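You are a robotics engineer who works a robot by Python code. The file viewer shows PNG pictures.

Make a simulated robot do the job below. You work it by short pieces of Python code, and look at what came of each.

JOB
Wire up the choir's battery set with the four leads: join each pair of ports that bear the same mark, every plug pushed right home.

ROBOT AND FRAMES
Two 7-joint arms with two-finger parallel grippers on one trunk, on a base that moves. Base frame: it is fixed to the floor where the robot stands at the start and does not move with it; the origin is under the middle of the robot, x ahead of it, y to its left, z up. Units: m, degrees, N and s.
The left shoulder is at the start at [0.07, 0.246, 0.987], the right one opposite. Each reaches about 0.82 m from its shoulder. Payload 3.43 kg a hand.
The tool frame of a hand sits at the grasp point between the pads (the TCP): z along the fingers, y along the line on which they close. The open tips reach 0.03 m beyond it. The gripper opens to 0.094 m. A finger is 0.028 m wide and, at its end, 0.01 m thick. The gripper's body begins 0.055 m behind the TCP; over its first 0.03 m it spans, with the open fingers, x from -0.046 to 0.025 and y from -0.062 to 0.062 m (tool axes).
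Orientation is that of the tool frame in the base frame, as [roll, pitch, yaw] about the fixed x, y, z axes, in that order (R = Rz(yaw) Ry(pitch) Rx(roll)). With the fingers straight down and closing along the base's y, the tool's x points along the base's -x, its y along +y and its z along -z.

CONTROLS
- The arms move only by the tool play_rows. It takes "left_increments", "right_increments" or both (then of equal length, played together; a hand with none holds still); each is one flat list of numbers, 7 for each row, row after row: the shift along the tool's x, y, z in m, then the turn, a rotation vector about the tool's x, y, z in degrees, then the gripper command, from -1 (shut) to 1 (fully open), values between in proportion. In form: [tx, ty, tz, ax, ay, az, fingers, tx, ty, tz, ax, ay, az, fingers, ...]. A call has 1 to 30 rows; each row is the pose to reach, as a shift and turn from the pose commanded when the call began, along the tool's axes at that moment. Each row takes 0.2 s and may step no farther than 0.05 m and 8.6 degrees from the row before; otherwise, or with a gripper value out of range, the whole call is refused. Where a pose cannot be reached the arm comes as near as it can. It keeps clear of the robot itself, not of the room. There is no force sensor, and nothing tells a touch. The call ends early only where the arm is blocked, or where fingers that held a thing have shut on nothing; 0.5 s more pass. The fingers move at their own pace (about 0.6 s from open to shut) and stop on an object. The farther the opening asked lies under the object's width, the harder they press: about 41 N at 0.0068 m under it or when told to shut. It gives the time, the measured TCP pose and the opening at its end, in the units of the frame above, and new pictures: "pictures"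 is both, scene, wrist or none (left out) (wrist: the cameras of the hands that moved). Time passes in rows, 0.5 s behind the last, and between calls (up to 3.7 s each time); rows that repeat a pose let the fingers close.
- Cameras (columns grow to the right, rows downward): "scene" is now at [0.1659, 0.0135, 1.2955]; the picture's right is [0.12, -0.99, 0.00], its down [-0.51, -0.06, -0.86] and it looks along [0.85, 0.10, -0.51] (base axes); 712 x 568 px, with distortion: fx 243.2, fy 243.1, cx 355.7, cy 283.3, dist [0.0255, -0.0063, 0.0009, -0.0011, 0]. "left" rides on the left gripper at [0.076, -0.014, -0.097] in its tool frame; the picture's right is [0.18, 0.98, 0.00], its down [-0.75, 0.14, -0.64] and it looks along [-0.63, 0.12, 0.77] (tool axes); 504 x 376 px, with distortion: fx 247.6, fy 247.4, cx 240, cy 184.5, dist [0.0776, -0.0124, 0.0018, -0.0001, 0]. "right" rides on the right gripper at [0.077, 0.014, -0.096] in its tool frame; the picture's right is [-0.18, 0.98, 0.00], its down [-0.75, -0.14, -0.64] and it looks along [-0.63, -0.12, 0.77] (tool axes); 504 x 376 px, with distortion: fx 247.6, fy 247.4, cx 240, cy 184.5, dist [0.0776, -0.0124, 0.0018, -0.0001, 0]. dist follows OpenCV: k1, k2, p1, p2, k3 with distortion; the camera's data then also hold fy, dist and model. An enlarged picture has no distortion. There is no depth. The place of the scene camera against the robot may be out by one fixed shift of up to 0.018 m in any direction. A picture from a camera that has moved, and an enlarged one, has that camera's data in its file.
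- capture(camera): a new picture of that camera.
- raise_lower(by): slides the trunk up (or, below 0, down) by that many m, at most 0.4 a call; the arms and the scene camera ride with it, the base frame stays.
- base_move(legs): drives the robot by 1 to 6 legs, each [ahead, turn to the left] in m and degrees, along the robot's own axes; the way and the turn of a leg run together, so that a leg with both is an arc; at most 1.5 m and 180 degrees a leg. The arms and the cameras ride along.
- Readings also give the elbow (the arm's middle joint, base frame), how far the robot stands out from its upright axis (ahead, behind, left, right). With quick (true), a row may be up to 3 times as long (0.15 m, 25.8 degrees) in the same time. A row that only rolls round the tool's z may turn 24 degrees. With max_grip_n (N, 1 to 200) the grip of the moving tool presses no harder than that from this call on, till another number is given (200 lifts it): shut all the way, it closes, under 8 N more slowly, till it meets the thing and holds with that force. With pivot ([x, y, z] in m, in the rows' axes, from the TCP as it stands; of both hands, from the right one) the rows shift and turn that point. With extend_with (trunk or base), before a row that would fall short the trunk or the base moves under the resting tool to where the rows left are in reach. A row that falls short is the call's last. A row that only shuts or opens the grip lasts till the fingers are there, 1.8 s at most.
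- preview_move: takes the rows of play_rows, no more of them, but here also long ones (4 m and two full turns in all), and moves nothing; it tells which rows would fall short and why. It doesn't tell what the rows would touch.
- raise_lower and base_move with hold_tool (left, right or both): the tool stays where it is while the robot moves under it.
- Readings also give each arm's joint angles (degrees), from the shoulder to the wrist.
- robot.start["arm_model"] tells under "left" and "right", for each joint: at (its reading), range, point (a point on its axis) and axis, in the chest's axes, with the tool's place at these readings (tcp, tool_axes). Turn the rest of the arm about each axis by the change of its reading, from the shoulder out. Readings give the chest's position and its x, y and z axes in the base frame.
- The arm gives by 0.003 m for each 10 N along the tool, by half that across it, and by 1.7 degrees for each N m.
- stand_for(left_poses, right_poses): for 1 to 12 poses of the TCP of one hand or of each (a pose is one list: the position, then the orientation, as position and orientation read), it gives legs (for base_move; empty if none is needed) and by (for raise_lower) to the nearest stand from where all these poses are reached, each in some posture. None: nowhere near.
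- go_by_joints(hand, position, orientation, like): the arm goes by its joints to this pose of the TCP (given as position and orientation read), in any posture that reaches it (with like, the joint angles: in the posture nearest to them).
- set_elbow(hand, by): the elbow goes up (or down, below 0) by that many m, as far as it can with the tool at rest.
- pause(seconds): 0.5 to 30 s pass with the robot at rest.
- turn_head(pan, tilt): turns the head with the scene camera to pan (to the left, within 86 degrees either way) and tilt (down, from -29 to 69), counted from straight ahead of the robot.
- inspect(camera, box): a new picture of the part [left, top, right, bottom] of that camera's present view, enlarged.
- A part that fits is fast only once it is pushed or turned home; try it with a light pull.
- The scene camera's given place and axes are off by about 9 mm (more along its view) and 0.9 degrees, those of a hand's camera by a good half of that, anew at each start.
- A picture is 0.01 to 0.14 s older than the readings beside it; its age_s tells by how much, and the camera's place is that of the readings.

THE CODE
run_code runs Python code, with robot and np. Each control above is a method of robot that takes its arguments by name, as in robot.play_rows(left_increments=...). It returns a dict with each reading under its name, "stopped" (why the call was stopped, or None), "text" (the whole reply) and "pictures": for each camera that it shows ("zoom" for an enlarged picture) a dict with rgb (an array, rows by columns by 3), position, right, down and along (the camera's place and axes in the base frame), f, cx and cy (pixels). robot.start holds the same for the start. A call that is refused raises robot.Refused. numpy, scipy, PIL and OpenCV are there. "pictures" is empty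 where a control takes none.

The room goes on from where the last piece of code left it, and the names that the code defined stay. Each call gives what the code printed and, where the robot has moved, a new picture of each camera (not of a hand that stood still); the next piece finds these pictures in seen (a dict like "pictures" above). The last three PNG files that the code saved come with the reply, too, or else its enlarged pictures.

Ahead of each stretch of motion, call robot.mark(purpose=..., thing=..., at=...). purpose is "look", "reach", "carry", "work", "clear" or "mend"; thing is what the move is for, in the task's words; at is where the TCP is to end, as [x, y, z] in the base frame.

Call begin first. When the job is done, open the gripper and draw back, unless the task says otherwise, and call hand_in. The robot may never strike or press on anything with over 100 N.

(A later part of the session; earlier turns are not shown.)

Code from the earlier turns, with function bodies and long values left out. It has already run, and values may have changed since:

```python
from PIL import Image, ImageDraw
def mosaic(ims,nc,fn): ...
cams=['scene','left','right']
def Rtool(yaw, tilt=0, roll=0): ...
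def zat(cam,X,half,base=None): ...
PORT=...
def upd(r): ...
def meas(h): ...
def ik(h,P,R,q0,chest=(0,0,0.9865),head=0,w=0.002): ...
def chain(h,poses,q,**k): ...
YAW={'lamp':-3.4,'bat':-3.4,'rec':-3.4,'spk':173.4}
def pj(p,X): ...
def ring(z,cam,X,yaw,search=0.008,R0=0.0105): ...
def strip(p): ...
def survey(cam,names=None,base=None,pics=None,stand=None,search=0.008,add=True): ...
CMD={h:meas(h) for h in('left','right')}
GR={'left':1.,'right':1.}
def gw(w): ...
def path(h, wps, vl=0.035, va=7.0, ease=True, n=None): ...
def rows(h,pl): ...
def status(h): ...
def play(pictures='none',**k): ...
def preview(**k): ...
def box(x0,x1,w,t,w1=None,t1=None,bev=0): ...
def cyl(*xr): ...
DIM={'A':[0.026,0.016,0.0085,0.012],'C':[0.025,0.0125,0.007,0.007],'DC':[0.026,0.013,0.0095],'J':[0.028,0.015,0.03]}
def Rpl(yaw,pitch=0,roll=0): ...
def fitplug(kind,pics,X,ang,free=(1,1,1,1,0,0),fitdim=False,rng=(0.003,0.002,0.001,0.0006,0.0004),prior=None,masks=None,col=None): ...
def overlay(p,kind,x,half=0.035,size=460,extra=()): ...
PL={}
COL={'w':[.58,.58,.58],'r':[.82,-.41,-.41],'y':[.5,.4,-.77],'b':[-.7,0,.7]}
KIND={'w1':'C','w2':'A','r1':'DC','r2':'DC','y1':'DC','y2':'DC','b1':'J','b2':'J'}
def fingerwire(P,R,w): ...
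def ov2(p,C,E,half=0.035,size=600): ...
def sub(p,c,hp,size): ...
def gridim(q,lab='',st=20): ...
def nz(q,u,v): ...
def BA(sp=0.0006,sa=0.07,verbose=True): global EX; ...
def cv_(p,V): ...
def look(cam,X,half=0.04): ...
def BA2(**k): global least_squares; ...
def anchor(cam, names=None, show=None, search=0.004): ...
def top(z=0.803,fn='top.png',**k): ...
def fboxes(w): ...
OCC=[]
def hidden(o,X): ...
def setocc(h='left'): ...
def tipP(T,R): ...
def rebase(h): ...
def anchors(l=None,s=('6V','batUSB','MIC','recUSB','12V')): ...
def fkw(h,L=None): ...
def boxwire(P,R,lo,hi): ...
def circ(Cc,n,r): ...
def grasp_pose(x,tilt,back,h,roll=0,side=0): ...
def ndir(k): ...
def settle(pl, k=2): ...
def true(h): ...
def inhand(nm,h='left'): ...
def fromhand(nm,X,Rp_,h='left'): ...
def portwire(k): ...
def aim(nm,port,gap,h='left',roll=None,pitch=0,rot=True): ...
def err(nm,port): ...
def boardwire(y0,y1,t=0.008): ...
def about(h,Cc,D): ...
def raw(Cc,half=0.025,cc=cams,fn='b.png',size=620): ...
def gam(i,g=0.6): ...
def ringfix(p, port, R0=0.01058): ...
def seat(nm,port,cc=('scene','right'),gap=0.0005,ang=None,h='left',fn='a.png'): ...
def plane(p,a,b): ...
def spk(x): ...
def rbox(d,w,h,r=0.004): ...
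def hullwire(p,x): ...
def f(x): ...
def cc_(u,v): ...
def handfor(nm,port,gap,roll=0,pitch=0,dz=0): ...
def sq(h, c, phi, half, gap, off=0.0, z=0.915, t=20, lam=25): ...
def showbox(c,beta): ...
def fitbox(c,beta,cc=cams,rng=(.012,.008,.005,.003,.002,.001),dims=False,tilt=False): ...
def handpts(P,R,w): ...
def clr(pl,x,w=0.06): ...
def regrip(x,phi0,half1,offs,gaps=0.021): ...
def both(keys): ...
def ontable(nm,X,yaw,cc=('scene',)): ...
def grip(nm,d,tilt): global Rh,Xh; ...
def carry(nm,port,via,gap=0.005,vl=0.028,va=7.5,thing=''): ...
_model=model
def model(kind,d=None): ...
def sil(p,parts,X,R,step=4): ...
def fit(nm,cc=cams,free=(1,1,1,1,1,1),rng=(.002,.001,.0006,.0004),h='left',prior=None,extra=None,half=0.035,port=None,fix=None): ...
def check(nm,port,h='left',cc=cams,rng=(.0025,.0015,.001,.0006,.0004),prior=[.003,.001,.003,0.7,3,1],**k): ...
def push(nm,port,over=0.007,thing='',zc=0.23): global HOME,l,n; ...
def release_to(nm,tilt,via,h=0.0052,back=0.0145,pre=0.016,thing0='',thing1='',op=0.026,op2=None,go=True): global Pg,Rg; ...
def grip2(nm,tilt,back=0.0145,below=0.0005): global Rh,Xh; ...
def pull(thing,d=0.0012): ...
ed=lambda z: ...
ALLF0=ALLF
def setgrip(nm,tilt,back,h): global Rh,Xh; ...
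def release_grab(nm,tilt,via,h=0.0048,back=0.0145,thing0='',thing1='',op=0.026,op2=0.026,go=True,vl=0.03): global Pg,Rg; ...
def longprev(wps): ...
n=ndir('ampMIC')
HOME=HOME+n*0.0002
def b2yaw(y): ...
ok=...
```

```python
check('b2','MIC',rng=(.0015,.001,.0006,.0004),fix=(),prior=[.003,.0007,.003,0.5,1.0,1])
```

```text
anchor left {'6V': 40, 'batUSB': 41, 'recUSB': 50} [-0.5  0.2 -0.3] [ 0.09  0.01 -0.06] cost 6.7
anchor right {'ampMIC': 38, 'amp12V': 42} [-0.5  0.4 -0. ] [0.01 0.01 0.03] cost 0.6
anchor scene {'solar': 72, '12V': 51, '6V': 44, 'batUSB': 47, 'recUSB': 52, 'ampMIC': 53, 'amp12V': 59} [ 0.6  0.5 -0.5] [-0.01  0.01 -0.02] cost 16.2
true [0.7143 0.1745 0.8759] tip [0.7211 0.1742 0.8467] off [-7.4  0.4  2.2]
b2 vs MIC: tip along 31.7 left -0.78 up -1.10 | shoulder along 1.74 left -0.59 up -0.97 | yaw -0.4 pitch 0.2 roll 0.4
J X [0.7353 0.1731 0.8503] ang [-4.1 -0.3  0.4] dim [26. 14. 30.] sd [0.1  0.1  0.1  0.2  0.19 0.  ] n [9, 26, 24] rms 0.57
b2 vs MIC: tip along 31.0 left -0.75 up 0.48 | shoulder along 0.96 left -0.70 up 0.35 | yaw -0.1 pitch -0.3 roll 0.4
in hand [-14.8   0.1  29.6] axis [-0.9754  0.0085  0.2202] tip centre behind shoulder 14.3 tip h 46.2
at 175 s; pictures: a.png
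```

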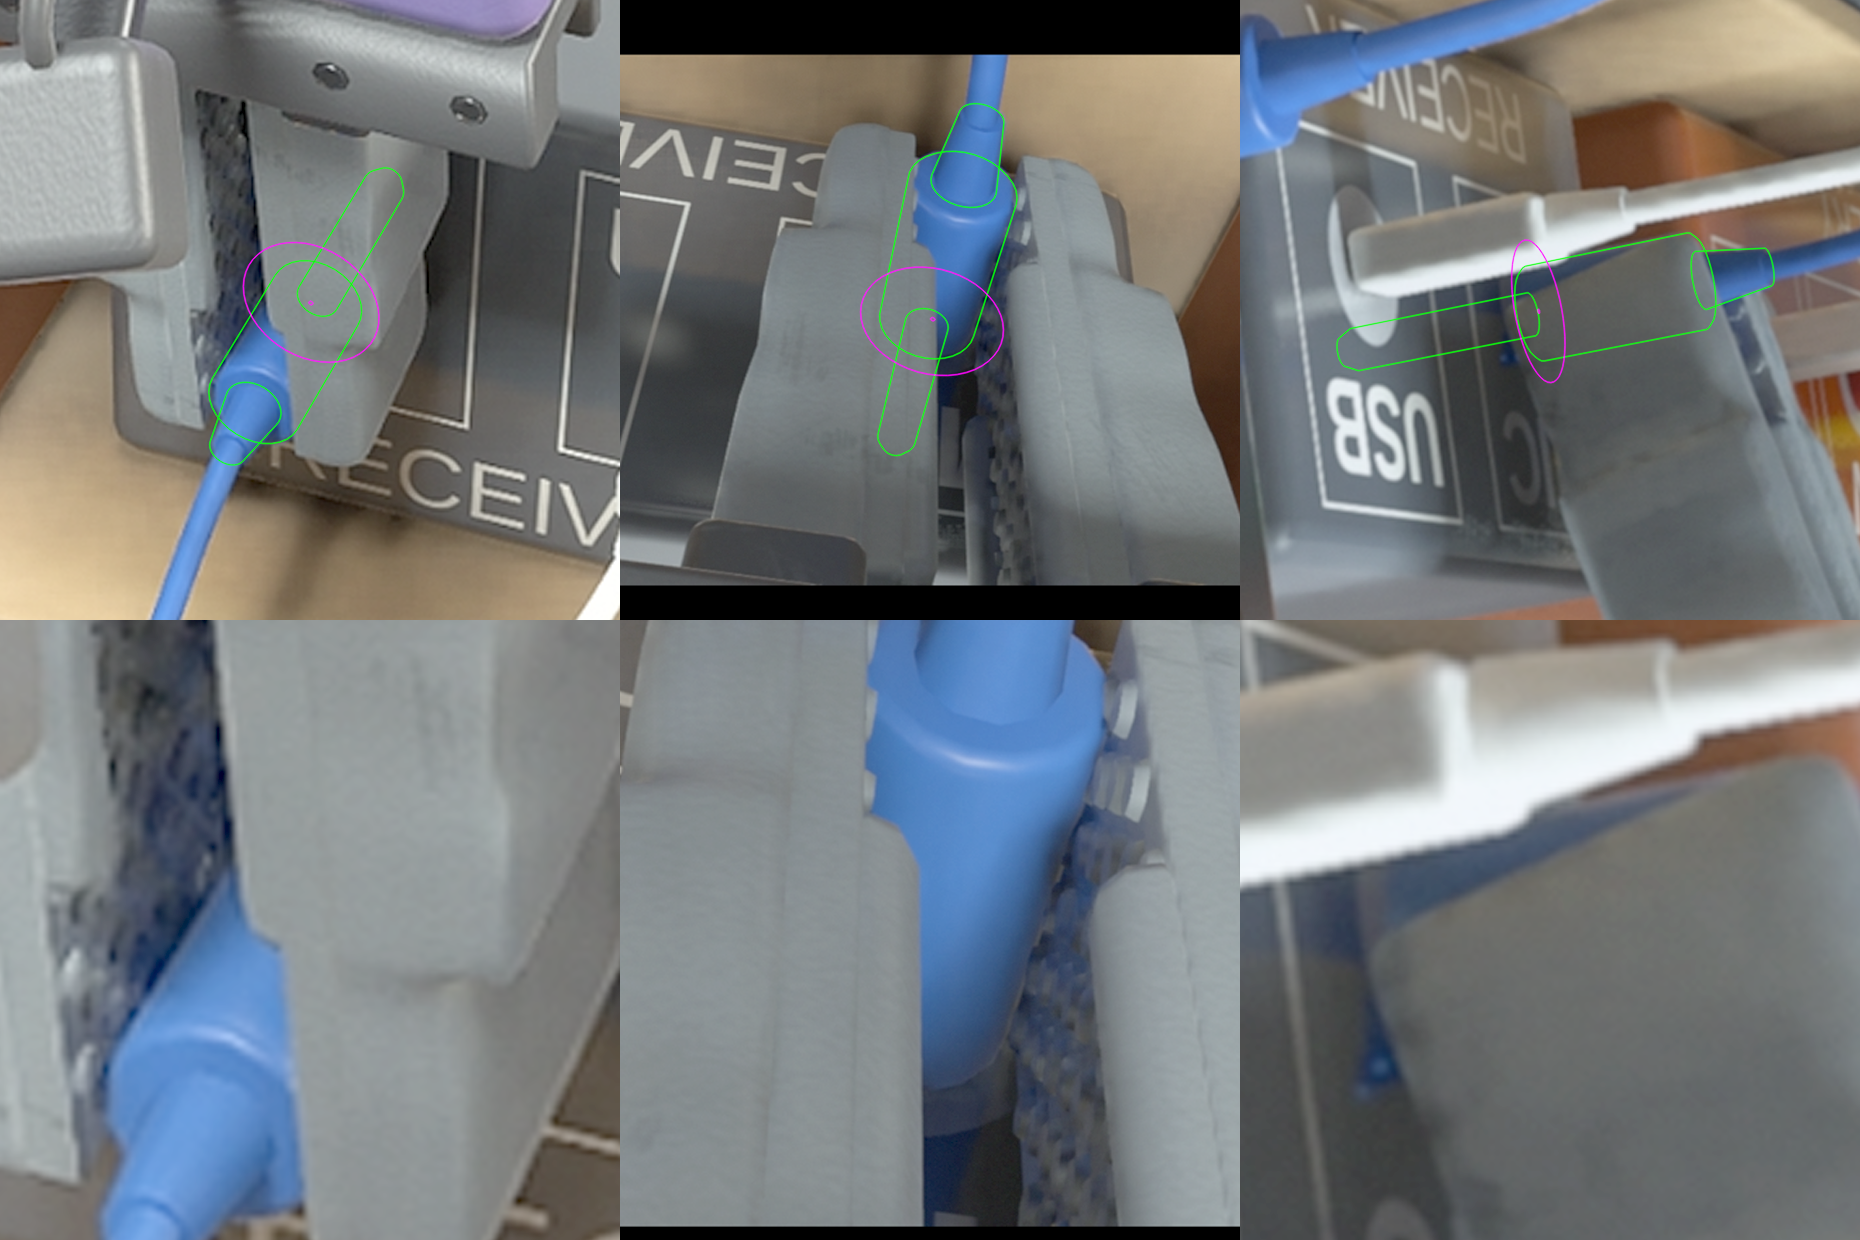

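```python
HOME=HOME+n*0.001
r=pull('blue plug in the receiver MIC port',0.0014)
```

```text
left at [0.7159 0.1737 0.8772] off mm [ 2.5 -1.   1.9] deg [-0.01 -0.15 -0.2 ] w 0.0124 q [102.1, 39.9, 85.7, 88.0, -58.8, -101.3, 75.4] elb [0.4276, 0.4067, 1.034] chest [0.1189, 0.0002, 0.9855] t 176.1
["left joints allow a turn about the tool's z of: [260.0, -160.0]"]
at 176 s; pictures: scene, right
```

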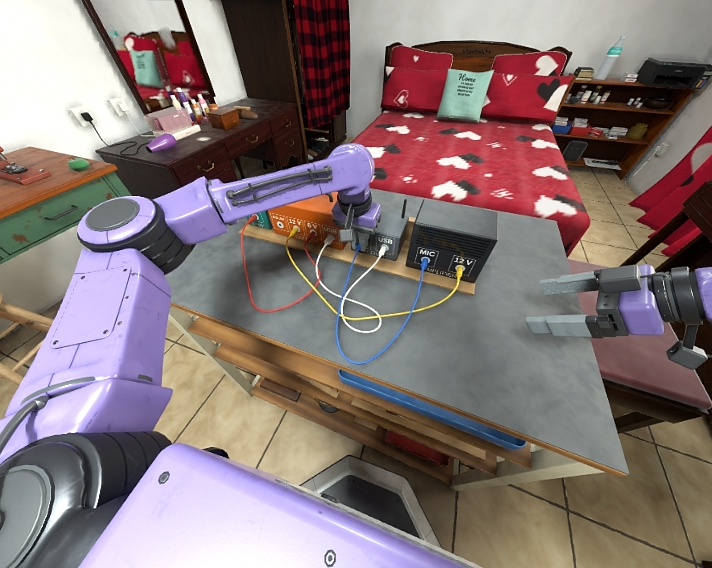

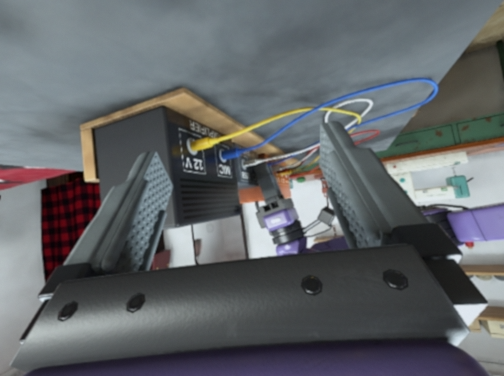

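```python
ALLF=[k for k in ALLF0 if k not in('lamp6V','recUSB','MIC')]
PORT['MIC']=np.array([0.7353,0.1732,0.85]);PORT['recUSB']=PORT['MIC']-0.06*np.array([0.0593,0.9982,0]);YAW['rec']=-3.4
check('b2','MIC',rng=(.0015,.001,.0006,.0004),fix=(),prior=[.003,.0007,.003,0.5,1.0,1])
print({k:robot.start[k] for k in robot.start if 'position' in k or 'orientation' in k})
```

```text
anchor left {'6V': 42, 'batUSB': 37, 'recUSB': 50} [-0.4  0.4 -1. ] [0.02 0.03 0.  ] cost 2.2
anchor right {'recUSB': 42, 'ampMIC': 38, 'amp12V': 43} [-0.8  0.4  0.1] [0.02 0.01 0.07] cost 1.6
anchor scene {'solar': 72, '12V': 50, '6V': 42, 'batUSB': 49, 'ampMIC': 53, 'amp12V': 59} [ 0.3  0.  -0.1] [-0.01 -0.01  0.01] cost 0.5
true [0.7141 0.1746 0.8765] tip [0.7211 0.174  0.8473] off [ 0.7 -0.1  1.2]
b2 vs MIC: tip along 30.8 left -0.55 up -0.09 | shoulder along 0.80 left -0.11 up -0.22 | yaw -0.8 pitch -0.2 roll 0.0
J X [0.7359 0.1731 0.8498] ang [-3.9  0.3  0. ] dim [26. 14. 30.] sd [0.1  0.1  0.13 0.19 0.23 0.  ] n [10, 23, 19] rms 0.46
b2 vs MIC: tip along 30.6 left -0.33 up -0.40 | shoulder along 0.59 left -0.07 up -0.25 | yaw -0.5 pitch 0.3 roll 0.0
in hand [-15.    0.2  31.1] axis [-0.9713  0.0097  0.2375] tip centre behind shoulder 14.8 tip h 46.8
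{'left_position': [0.3851, 0.4434, 1.1671], 'left_orientation': [180.0, 0.1, -180.0], 'right_position': [0.3571, 0.018, 1.1426], 'right_orientation': [-180.0, -0.1, 180.0], 'chest position': [-0.0005, -0.0002, 0.9865]}
at 176 s; pictures: a.png
```

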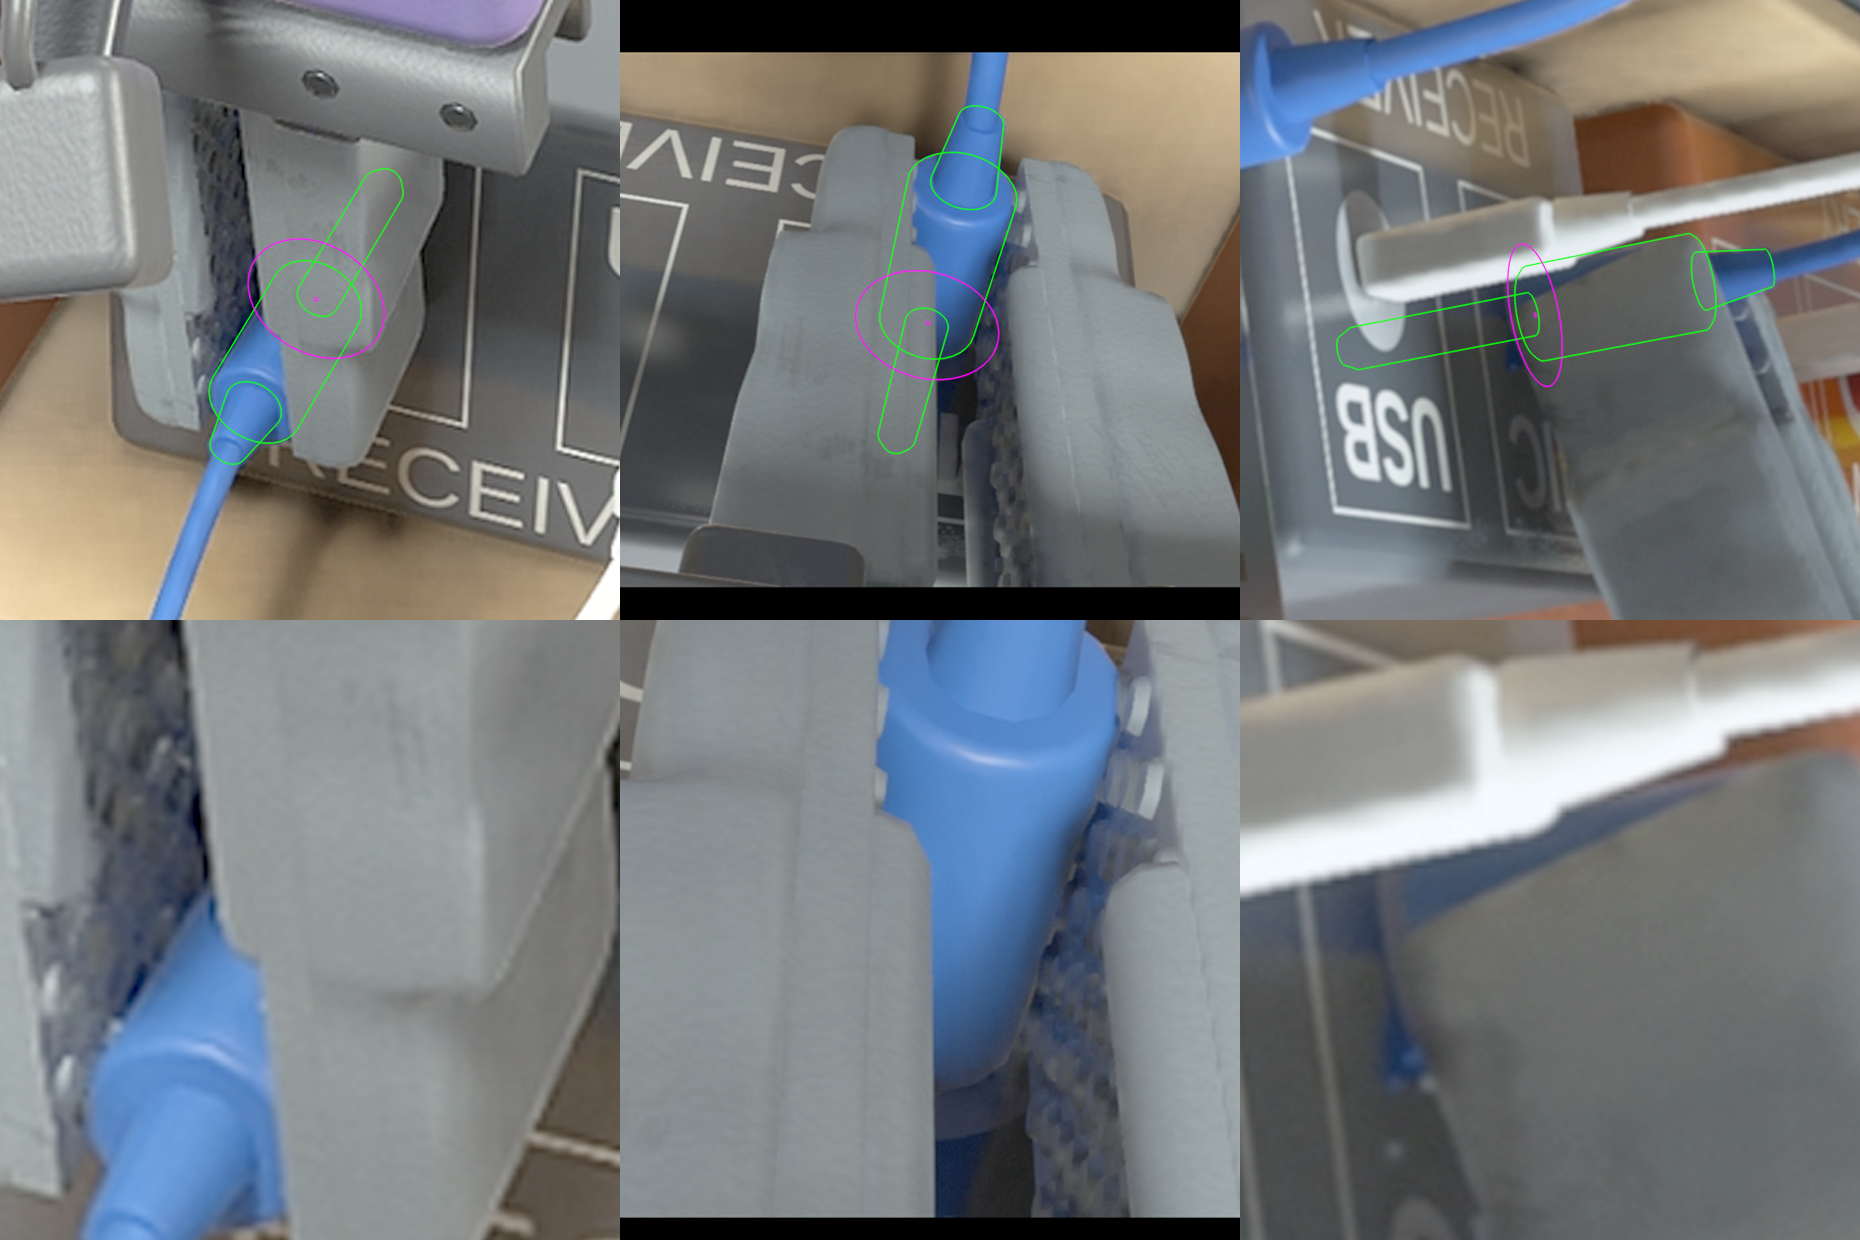

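```python
P0,R0=CMD['left'];op=gw(0.028);_g=GR['left'];GR['left']=op
PE=np.array([0.56,0.41,1.0])
pl=path('left',[(P0+[-0.010,0,0.028],R0,op),(np.array([0.67,0.21,0.95]),R0,gw(0.05)),(PE,Rtool(-10,20),1.0)],vl=0.035)
GR['left']=_g
pr=path('right',[(np.array([0.54,-0.24,0.975]),CMD['right'][1],1.0)],n=len(pl))
t=robot.preview_move(left_increments=rows('left',pl),right_increments=rows('right',pr))['text'];print(len(pl),t)
if t.startswith('every row'):
    robot.mark(purpose='clear',thing='blue plug in the receiver MIC port',at=PE.tolist())
    play(left=[(P0,R0,op)])
    r=play(left=pl,right=pr)
```

```text
11 every row is in reach
left at [0.7141 0.1758 0.8763] off mm [0.7 1.1 1. ] deg [-0.01 -0.15 -0.1 ] w 0.0284 q [102.1, 39.8, 85.6, 87.9, -58.8, -101.3, 75.4] elb [0.4276, 0.4067, 1.034] chest [0.1187, 0.0005, 0.9855] t 176.7
["left joints allow a turn about the tool's z of: [260.0, -160.0]"]
left at [0.5593 0.407  0.9999] off mm [-0.7 -3.  -0.1] deg [ 0.   0.  -0.1] w 0.0934 q [121.6, 87.0, 90.4, 111.8, -38.4, -124.0, 59.8] elb [0.2265, 0.5356, 1.011] chest [0.1188, 0.0002, 0.9872] t 179.3
right at [ 0.539  -0.239   0.9742] off mm [-1.   1.  -0.8] deg [ 0.   0.  -0.2] w 0.0919 q [150.5, 87.1, 50.7, 123.5, -28.6, -80.3, -11.2] elb [0.2197, -0.534, 1.0101] chest [0.1188, 0.0002, 0.9872] t 179.3
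["left joints allow a turn about the tool's z of: [230.0, -110.0]", "right joints allow a turn about the tool's z of: [180.0, -160.0]"]
at 179 s; pictures: scene, right, left
```

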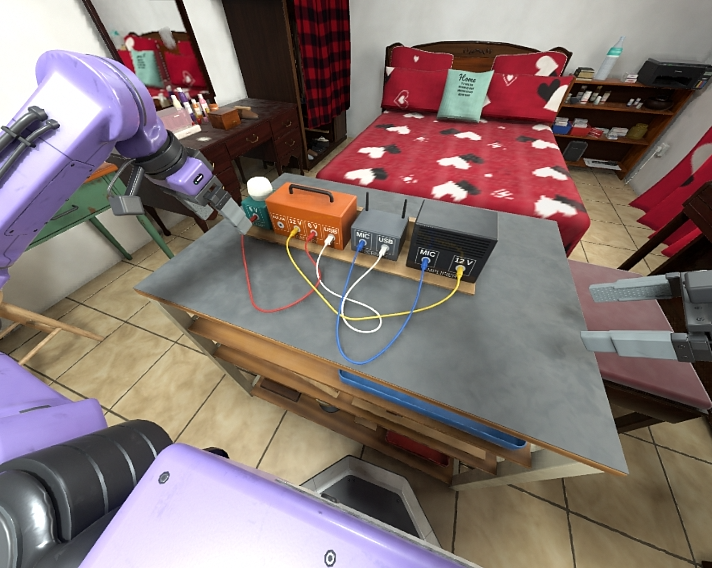

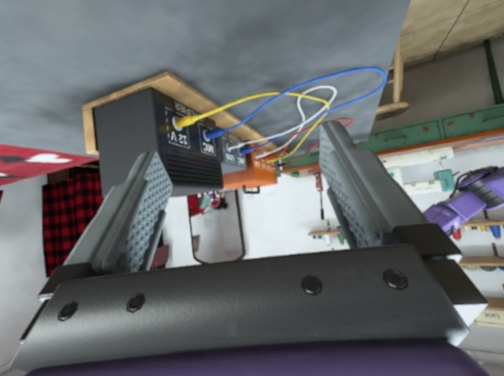

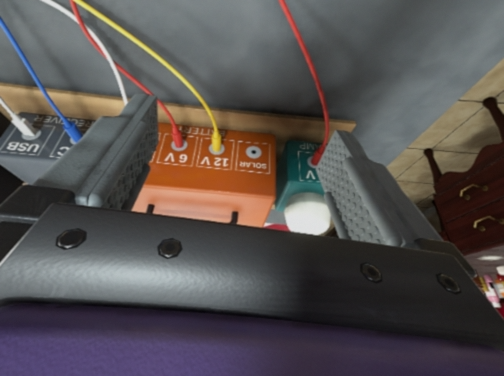

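```python
anchors(s=ALLF0);OCC[:]=[]
pairs=[('r2','lamp6V'),('y2','12V'),('r1','6V'),('w2','batUSB'),('b2','MIC'),('w1','recUSB'),('b1','ampMIC'),('y1','amp12V')]
ims=[]
for nm,p in pairs:
    seat(nm,p,cc=('scene',),fn=None,gap=0.0003)
    C=np.array(PORT[p])+[0,0,0.004]
    ims.append(gam(ov2(look('scene',C,0.04),C,[],0.03,620)[0],.8))
mosaic([i.resize((465,465)) for i in ims],4,'a.png')
top(z=0.84,x0=0.38,x1=0.9,y0=-0.2,y1=0.62)
```

```text
anchor left {'solar': 72, '12V': 55, '6V': 51, 'recUSB': 47} [ 0.1 -0.1 -0.4] [-0.02  0.02  0.04] cost 1.0
anchor right {'solar': 37, 'recUSB': 43, 'MIC': 39, 'ampMIC': 39, 'amp12V': 42} [-0.8  0.9  0.4] [0.04 0.   0.05] cost 3.2
anchor scene {'lamp6V': 46, 'solar': 72, '12V': 51, '6V': 49, 'batUSB': 45, 'recUSB': 52, 'MIC': 48, 'ampMIC': 53, 'amp12V': 59} [ 0.3  0.5 -0.2] [-0.02  0.   -0.  ] cost 3.9
true [0.56   0.4062 0.9989] tip [0.5701 0.4044 0.9707] off [ 0.  -3.8 -1.1]
ringfix [-0.36  0.07] 69
DC X [0.7556 0.5014 0.8499] ang [-1.8  0.9  0.2] dim [26.  12.   8.8] sd [0.36 0.3  0.26 1.27 0.96 0.  ] n [64] rms 0.38
r2 vs lamp6V: tip along 9.1 left 0.26 up -0.23 | shoulder along 0.26 left 0.02 up -0.09 | yaw 1.6 pitch 0.9 roll 0.2
ringfix [-0.09  0.09] 72
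DC X [0.7372 0.3616 0.8499] ang [-2.3  0.6 -0.1] dim [26.  12.   8.8] sd [0.4  0.25 0.31 0.59 0.68 0.  ] n [82] rms 0.38
y2 vs 12V: tip along 9.1 left 0.22 up -0.07 | shoulder along 0.28 left 0.05 up 0.02 | yaw 1.1 pitch 0.6 roll -0.1
ringfix [-0.32  0.24] 71
DC X [0.7343 0.3098 0.8499] ang [-2.4  1.1  0.3] dim [26.  12.   8.8] sd [0.42 0.22 0.32 0.51 0.65 0.  ] n [82] rms 0.45
r1 vs 6V: tip along 9.1 left 0.20 up -0.15 | shoulder along 0.29 left 0.05 up 0.01 | yaw 1.0 pitch 1.1 roll 0.3
ringfix [-0.24  0.28] 59
A X [0.7311 0.2581 0.8498] ang [-2.   0.8  2.2] dim [26.  16.   8.5  8.7] sd [0.42 0.19 0.34 0.35 0.4  0.82] n [96] rms 0.58
w2 vs batUSB: tip along 8.7 left 0.38 up -0.28 | shoulder along 0.03 left 0.17 up -0.15 | yaw 1.4 pitch 0.8 roll 2.2
ringfix [ 0.79 -0.05] 70
J X [0.7361 0.1734 0.8499] ang [-4.7 -1.2  0. ] dim [26. 14. 30.] sd [0.45 0.13 0.36 0.22 0.27 0.  ] n [100] rms 0.6
b2 vs MIC: tip along 30.7 left -0.46 up 0.53 | shoulder along 0.76 left 0.23 up -0.12 | yaw -1.3 pitch -1.2 roll 0.0
ringfix [ 0.52 -0.06] 69
C X [0.7311 0.1134 0.8502] ang [-5.7  0.3 -2.1] dim [26.  12.4  7.5  6.6] sd [0.48 0.1  0.38 0.29 0.52 1.  ] n [81] rms 0.56
w1 vs recUSB: tip along 6.0 left -0.26 up 0.13 | shoulder along -0.61 left 0.01 up 0.17 | yaw -2.3 pitch 0.3 roll -2.1
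ringfix [-0.04  0.1 ] 68
J X [0.7164 0.0088 0.8498] ang [-3.2 -0.9 -0.1] dim [26. 14. 30.] sd [0.47 0.04 0.38 0.1  0.49 0.  ] n [107] rms 0.54
b1 vs ampMIC: tip along 30.6 left 0.21 up 0.28 | shoulder along 0.63 left 0.03 up -0.17 | yaw 0.3 pitch -0.9 roll -0.1
ringfix [-0.12 -0.09] 74
DC X [ 0.7116 -0.0709  0.8499] ang [-3.9  0.1  0. ] dim [26.  12.   8.8] sd [0.46 0.12 0.37 0.2  0.58 0.  ] n [85] rms 0.41
y1 vs amp12V: tip along 9.5 left -0.08 up -0.07 | shoulder along 0.72 left -0.02 up -0.05 | yaw -0.4 pitch 0.1 roll 0.0
at 179 s; pictures: a.png, top.png
```

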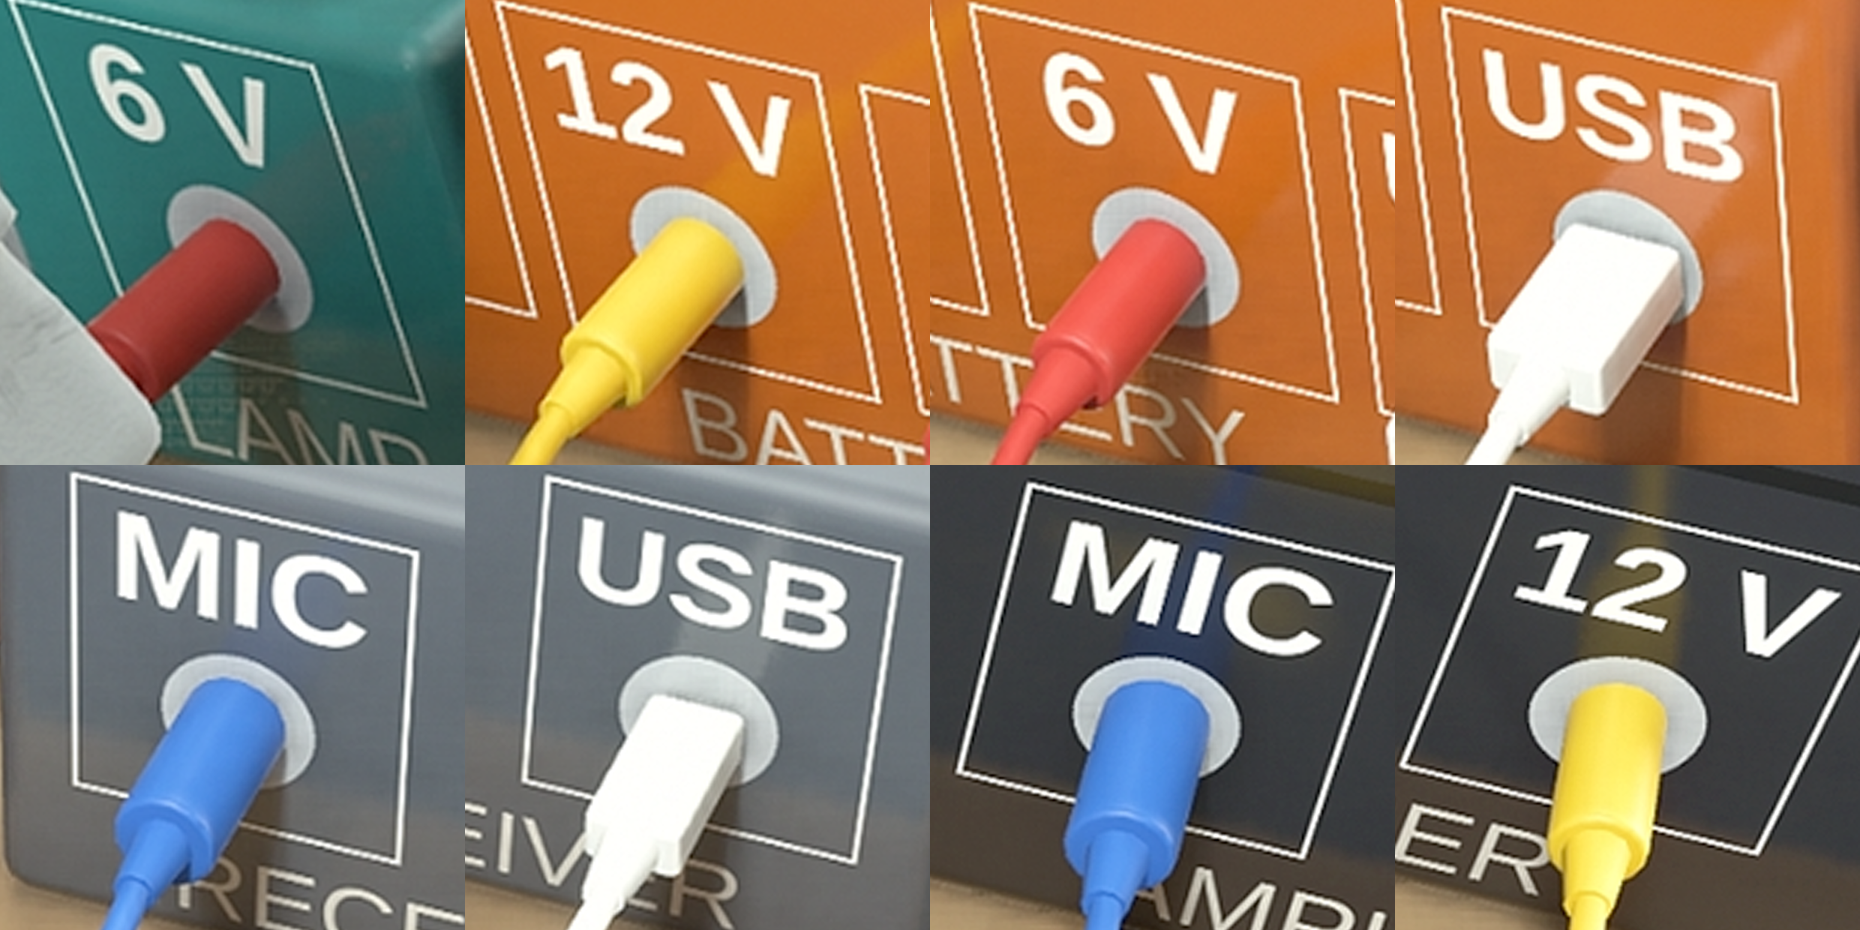

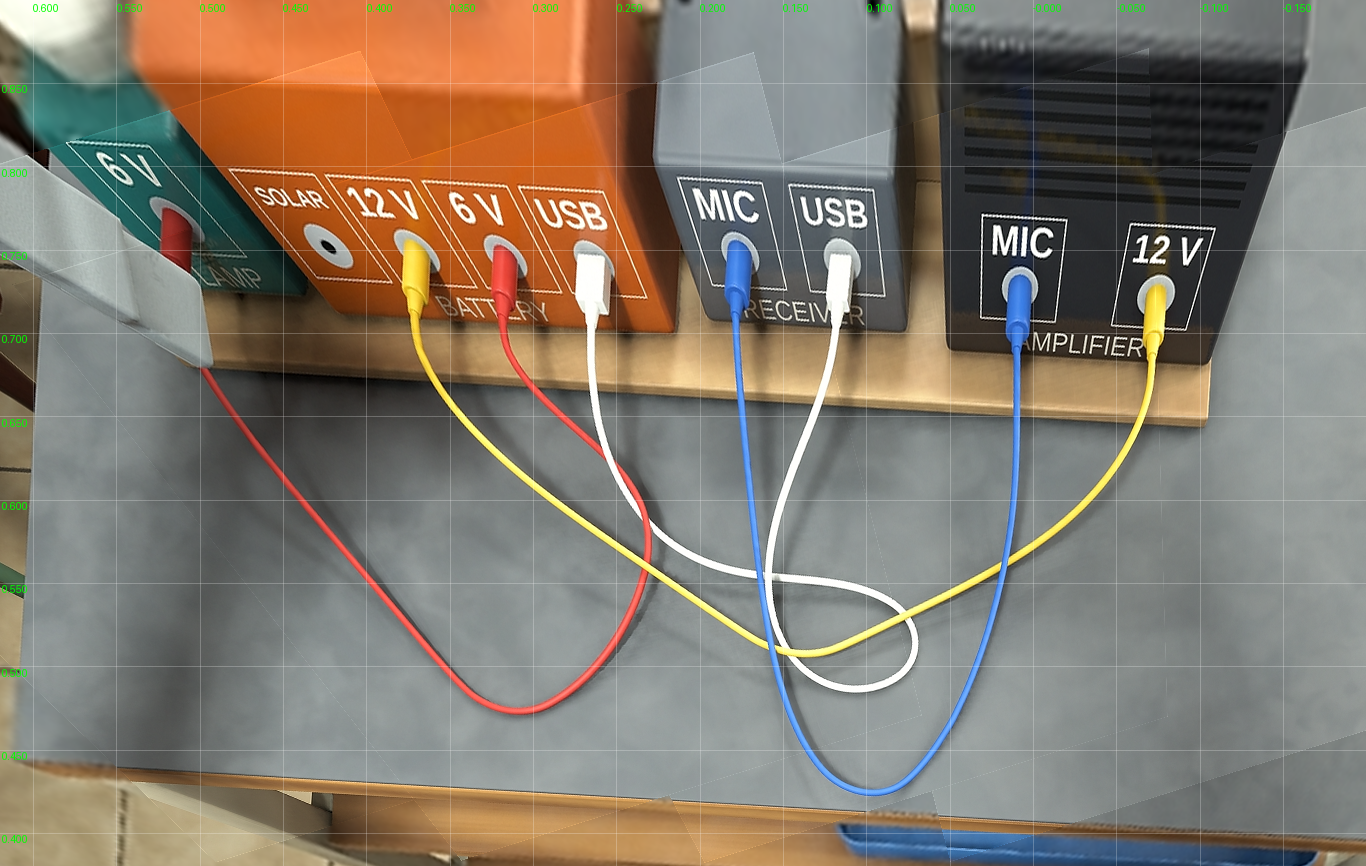

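```python
ims=[]
for nm,p in (('w1','recUSB'),('w2','batUSB'),('b2','MIC')):
    a=seat(nm,p,cc=('scene','right','left') if nm!='w2' else ('scene','right'),fn=None,gap=0.0)
    if nm=='w1': ims+=a
C=np.array(PORT['recUSB'])-ndir('recUSB')*0.004
ims+=[ov2(look(c,C,0.022),C,[],0.015,620)[0] for c in ('scene','right','left')]
mosaic(ims,3,'a.png')
```

```text
ringfix [0.41 0.  ] 68
ringfix [ 0.27 -0.01] 63
ringfix [ 0.12 -0.02] 67
C X [0.7314 0.1134 0.85  ] ang [-6.  -0.2 -2. ] dim [26.  12.4  7.5  6.6] sd [0.04 0.05 0.04 0.2  0.17 0.39] n [77, 69, 88] rms 0.58
w1 vs recUSB: tip along 6.2 left -0.19 up 0.05 | shoulder along -0.35 left 0.11 up 0.04 | yaw -2.6 pitch -0.2 roll -2.0
ringfix [-0.24  0.28] 58
ringfix [-2.03  0.3 ] 48
A X [0.7313 0.2582 0.8497] ang [-1.9  0.4  2.2] dim [26.  16.   8.5  8.7] sd [0.09 0.09 0.07 0.31 0.25 0.37] n [98, 69] rms 0.62
w2 vs batUSB: tip along 8.9 left 0.51 up -0.26 | shoulder along 0.20 left 0.28 up -0.19 | yaw 1.5 pitch 0.4 roll 2.2
ringfix [ 0.67 -0.02] 69
ringfix [ 0.63 -0.2 ] 50
ringfix [ 0.29 -0.05] 26
J X [0.7356 0.1735 0.85  ] ang [-4.1 -0.3  0. ] dim [26. 14. 30.] sd [0.06 0.05 0.04 0.13 0.11 0.  ] n [86, 106, 63] rms 0.52
b2 vs MIC: tip along 30.3 left -0.01 up 0.16 | shoulder along 0.28 left 0.35 up -0.02 | yaw -0.7 pitch -0.3 roll 0.0
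at 179 s; pictures: a.png
```

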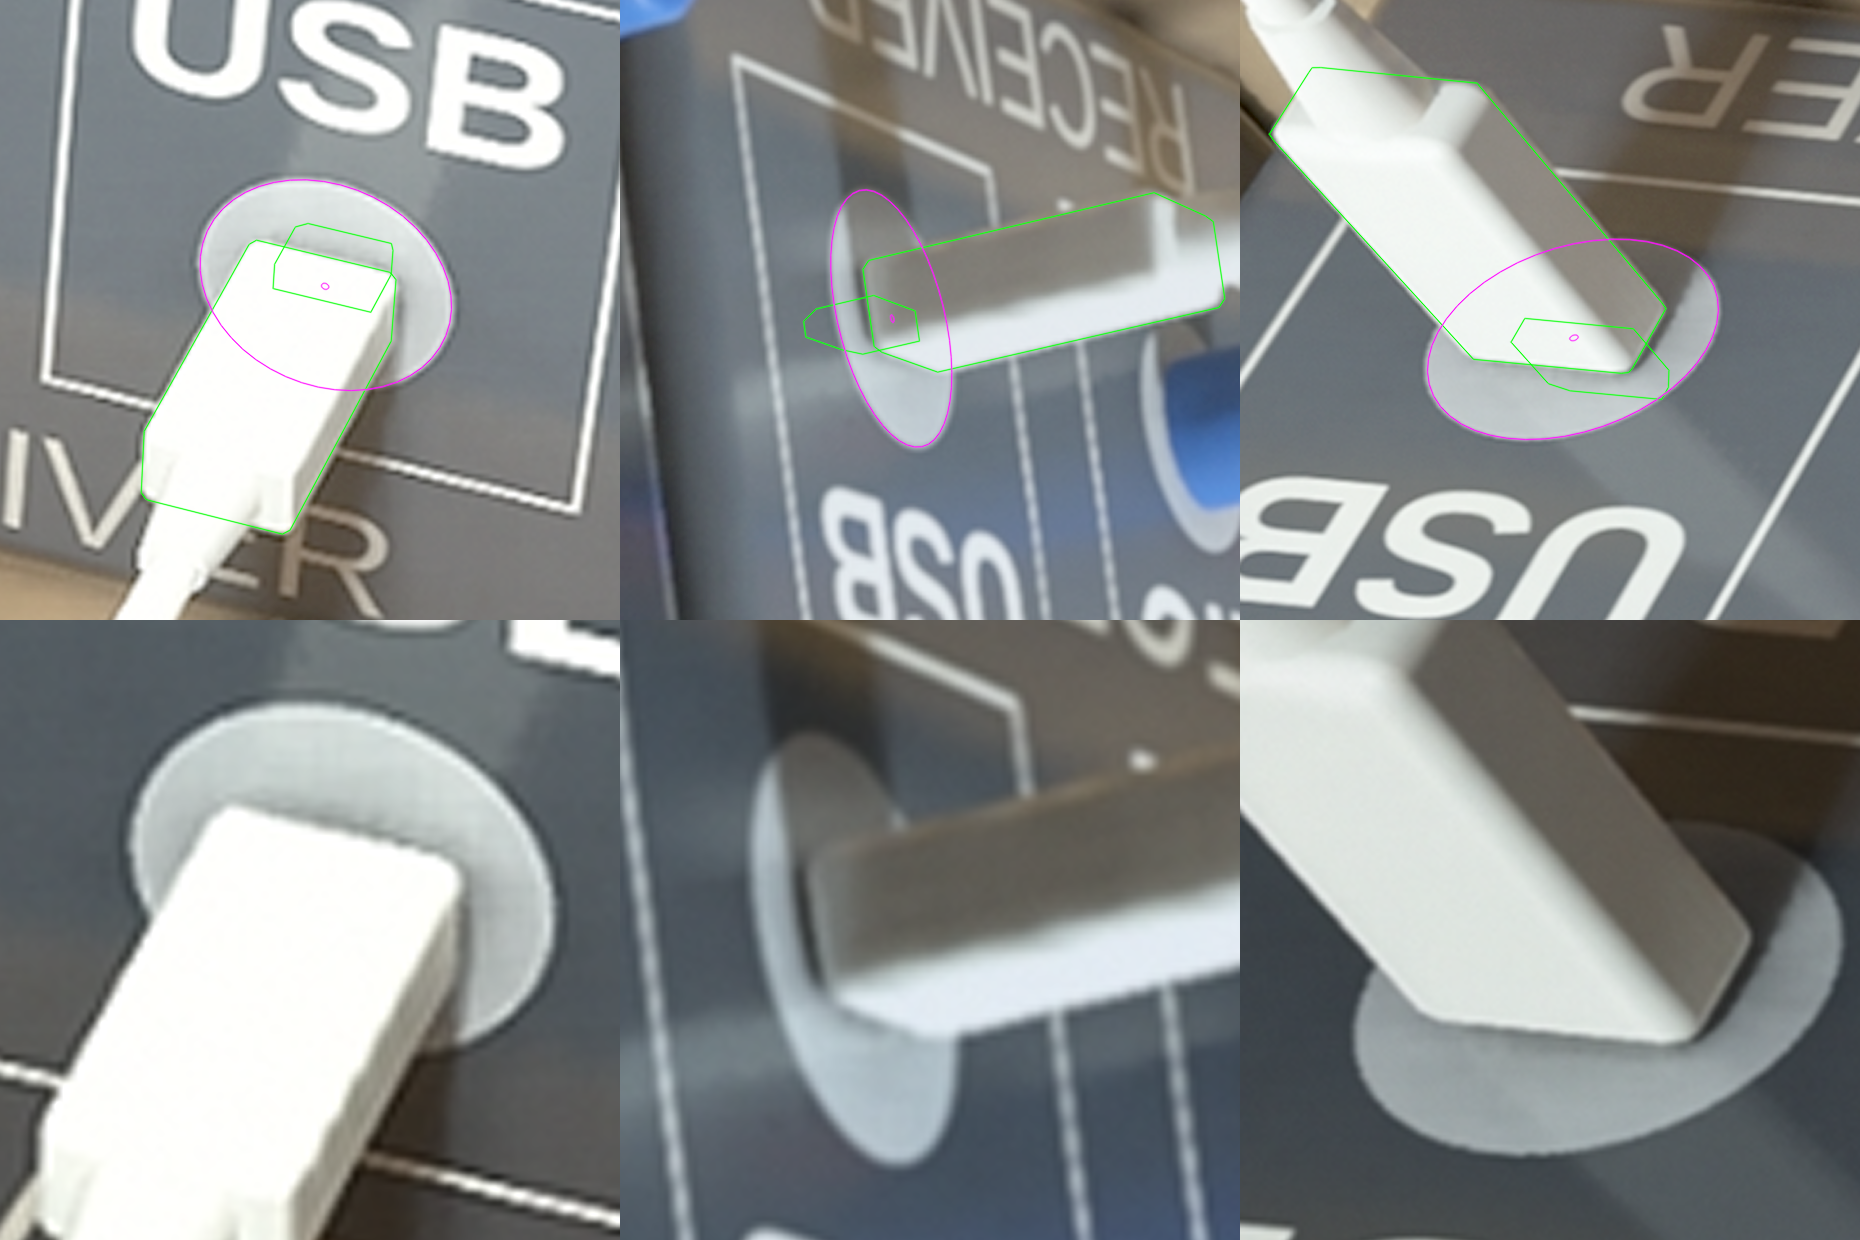

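```python
_model_old=_model
def rbox(L,w,t,r):
    S=[np.array([np.cos(e)*np.cos(a),np.cos(e)*np.sin(a),np.sin(e)]) for e in np.radians([0,30,60]) for a in np.radians([0,30,60,90])]+[np.array([0,0,1.])]
    return np.array([np.array([-L/2,0,0])+np.array([sx,sy,sz])*(np.array([L/2-r,w/2-r,t/2-r])+r*s) for sx in(-1,1) for sy in(-1,1) for sz in(-1,1) for s in S])
for RR in (0.0008,0.0012):
    def _model(kind,d=None):
        m=_model_old(kind,d);d=DIM[kind] if d is None else d
        return [rbox(d[0],d[1],d[2],RR),m[1]*0.01] if kind in('A','C') else [m[0],m[1]*0.01]
    for nm,p,cc in (('w1','recUSB',cams),('w2','batUSB',('scene','right')))+((('b2','MIC',cams),('y1','amp12V',('scene','right'))) if RR>0.001 else ()):
        pics=[ringfix(ringfix(look(c,PL[nm][:3]-0.01*ndir(p),0.04),p),p) for c in cc]
        PL[nm]=fitplug(KIND[nm],pics,PL[nm][:3],PL[nm][3:6],free=(1,1,1,1,1,nm[0]=='w'),fitdim=True,rng=(.0008,.0005,.0004,.0003),col=COL[nm[0]]);err(nm,p)
_model=_model_old
```

```text
ringfix [ 0.52 -0.06] 69
ringfix [ 0. -0.] 69
ringfix [ 0.13 -0.  ] 68
ringfix [0. 0.] 69
ringfix [ 0.27 -0.01] 64
ringfix [ 0.01 -0.  ] 63
C X [0.7312 0.1134 0.8501] ang [-6.  -0.8 -0.8] dim [25.33 12.73  7.67  6.6 ] sd [0.05 0.05 0.05 0.19 0.18 0.35] n [83, 94, 70] rms 0.33
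w1 vs recUSB: tip along 6.1 left -0.24 up 0.15 | shoulder along -0.54 left 0.06 up 0.05 | yaw -2.6 pitch -0.8 roll -0.8
ringfix [-0.24  0.28] 58
ringfix [-0.    0.01] 58
ringfix [-2.06  0.29] 39
ringfix [-0.08  0.02] 41
A X [0.7308 0.2579 0.85  ] ang [-3.3 -0.5  1.7] dim [25.18 15.63  8.77  8.7 ] sd [0.16 0.11 0.09 0.45 0.35 0.72] n [85, 64] rms 0.4
w2 vs batUSB: tip along 8.4 left -0.02 up 0.11 | shoulder along -0.31 left -0.05 up 0.03 | yaw 0.1 pitch -0.5 roll 1.7
ringfix [ 0.52 -0.06] 69
ringfix [ 0. -0.] 69
ringfix [ 0.06 -0.01] 65
ringfix [0. 0.] 65
ringfix [ 0.28 -0.01] 61
ringfix [ 0. -0.] 63
C X [0.7313 0.1134 0.85  ] ang [-6.  -0.7 -1.1] dim [25.66 12.92  7.92  6.6 ] sd [0.05 0.05 0.05 0.19 0.18 0.36] n [82, 100, 69] rms 0.31
w1 vs recUSB: tip along 6.2 left -0.24 up 0.11 | shoulder along -0.40 left 0.06 up 0.03 | yaw -2.6 pitch -0.7 roll -1.1
ringfix [-0.24  0.28] 59
ringfix [-0.    0.01] 59
ringfix [-2.04  0.28] 41
ringfix [-0.13  0.03] 46
A X [0.731  0.2579 0.8499] ang [-3.1 -0.3  1.6] dim [25.6  15.85  8.96  8.7 ] sd [0.15 0.11 0.09 0.42 0.34 0.72] n [91, 67] rms 0.36
w2 vs batUSB: tip along 8.6 left 0.04 up 0.04 | shoulder along -0.12 left -0.00 up -0.01 | yaw 0.3 pitch -0.3 roll 1.6
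ringfix [ 0.82 -0.03] 69
ringfix [ 0.   -0.01] 69
ringfix [ 0.26 -0.05] 26
ringfix [-0.01 -0.  ] 26
ringfix [ 0.66 -0.08] 50
ringfix [ 0.03 -0.01] 48
J X [0.7356 0.1735 0.8501] ang [-4.1 -0.5  0. ] dim [26.19 13.81 30.  ] sd [0.08 0.05 0.05 0.15 0.13 0.  ] n [82, 66, 92] rms 0.32
b2 vs MIC: tip along 30.3 left -0.09 up 0.31 | shoulder along 0.30 left 0.30 up 0.07 | yaw -0.7 pitch -0.5 roll 0.0
ringfix [-0.12 -0.08] 73
ringfix [-0. -0.] 73
ringfix [ 0.34 -0.19] 65
ringfix [ 0.02 -0.  ] 63
DC X [ 0.7112 -0.0708  0.8502] ang [-3.9  0.5  0. ] dim [26.31 11.91  8.8 ] sd [0.06 0.05 0.05 0.15 0.14 0.  ] n [83, 88] rms 0.34
y1 vs amp12V: tip along 9.1 left -0.05 up 0.08 | shoulder along 0.28 left 0.01 up 0.16 | yaw -0.4 pitch 0.5 roll 0.0
at 179 s; pictures: 2461_zoom.png, 2463_zoom.png, 2465_zoom.png
```

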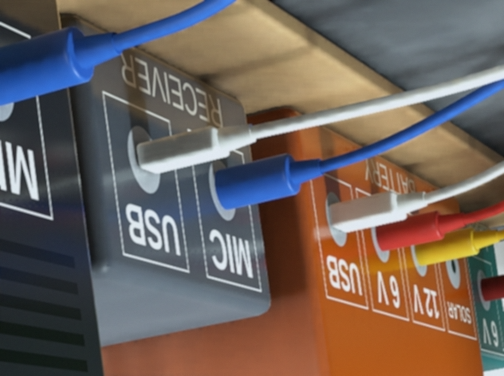

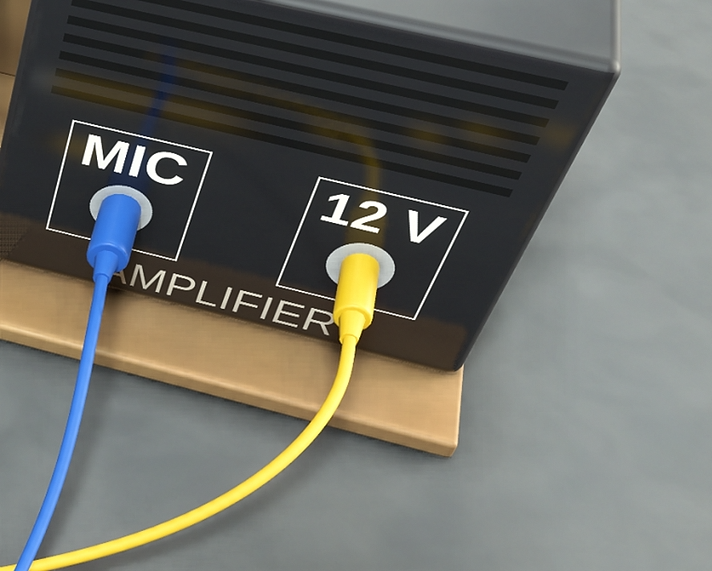

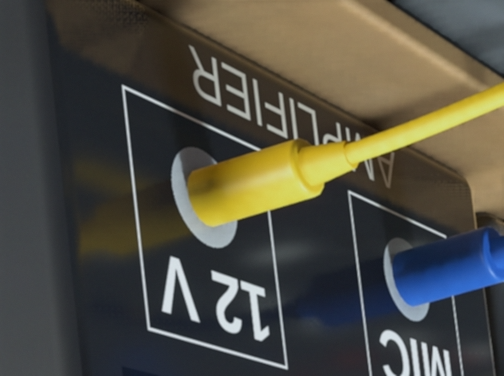

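```python
import os,glob
fs=sorted(glob.glob('*_zoom.png'),key=lambda s:int(s.split('_')[0]));print(os.getcwd(),len(fs),fs[:3],fs[-3:])
if fs:
    im=Image.open(fs[-1]);print(im.info)
```

```text
/workdir/runs/start0 0 [] []
at 179 s; pictures: none, as the robot has not moved
```

```python
YAW['rec']=-3.7;n=ndir('recUSB');l=np.array([-n[1],n[0],0])
PORT['recUSB']=np.array(PORT['recUSB'])-l*0.0003;PORT['MIC']=np.array(PORT['MIC'])-l*0.0005
Rw=Rtool(-3.7,27);Tw=PORT['recUSB']-n*0.0165-[0,0,0.004];Pw=tipP(Tw,Rw);op=gw(0.03);print(Pw)
pl=path('left',[(Pw+[-0.045,0.02,0.065],Rw,op),(Pw+[-0.008,0,0.028],Rw,op)],vl=0.035)
pl+=[(Pw+np.array([-0.008,0,0.028])*s,Rw,op) for s in(0.55,0.2,0.04,0)]
t=robot.preview_move(left_increments=rows('left',pl))['text'];print(len(pl),t)
if t.startswith('every row'):
    robot.mark(purpose='mend',thing='white plug in the receiver USB port',at=Pw.tolist())
    r=play(left=pl)
```

```text
[0.7017 0.115  0.8727]
16 every row is in reach
left at [0.7021 0.1152 0.8733] off mm [0.4 0.2 0.6] deg [ 0.09 -0.01  0.05] w 0.0294 q [102.2, 38.1, 84.4, 99.8, -76.6, -91.3, 87.7] elb [0.4312, 0.4006, 1.0363] chest [0.119, 0.0004, 0.986] t 182.9
["left joints allow a turn about the tool's z of: [260.0, -90.0]"]
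at 183 s; pictures: scene, left
```

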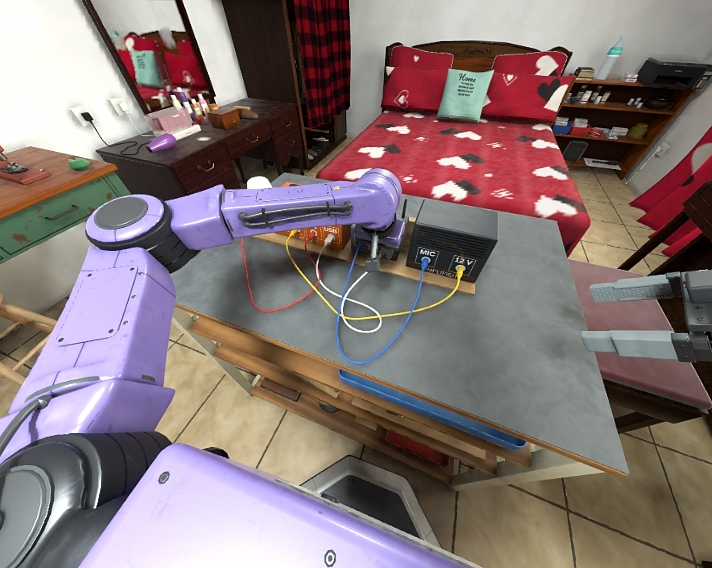

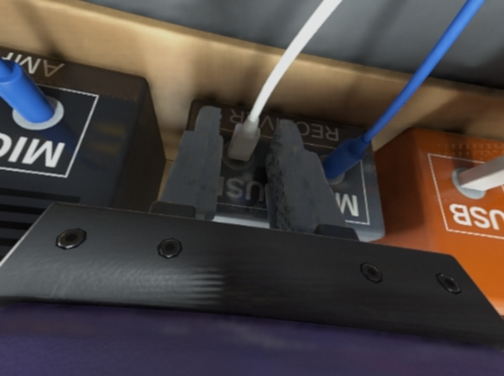

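```python
anchors(s=ALLF)
ims=fit('w1',cc=cams,rng=(.001,.0006,.0004),prior=[.0005,.0005,.0003,1,1,1],half=0.035);err('w1','recUSB');X_,R_=inhand('w1')
C=np.array([0.715,0.06,0.92]);ims+=[ov2(look(c,C,0.09),C,[],0.08,620)[0] for c in('scene','right')]
mosaic(ims,3,'a.png')
```

```text
anchor left {'batUSB': 36, 'ampMIC': 46} [-2.   1.1  0.7] [0.04 0.01 0.05] cost 6.8
anchor right {'ampMIC': 39, 'amp12V': 42} [-0.9  0.9  0.3] [0.04 0.01 0.08] cost 2.7
anchor scene {'6V': 49, 'batUSB': 44, 'ampMIC': 53, 'amp12V': 58} [ 0.3  0.1 -0.1] [ 0.   -0.01  0.  ] cost 0.3
true [0.702  0.1152 0.8735] tip [0.7156 0.1144 0.8468] off [0.3 0.2 0.8]
C X [0.7308 0.1125 0.8505] ang [-5.9  0.3 -2.1] dim [26.  12.4  7.5  6.6] sd [0.3  0.07 0.16 0.22 0.35 0.56] n [37, 77, 0] rms 0.71
w1 vs recUSB: tip along 5.7 left -0.85 up 0.43 | shoulder along -0.92 left -0.59 up 0.46 | yaw -2.2 pitch 0.3 roll -2.1
in hand [-15.2  -1.   33.7] axis [-0.8872 -0.0401  0.4597] tip centre behind shoulder 15.2 tip h 46.3
at 183 s; pictures: a.png
```

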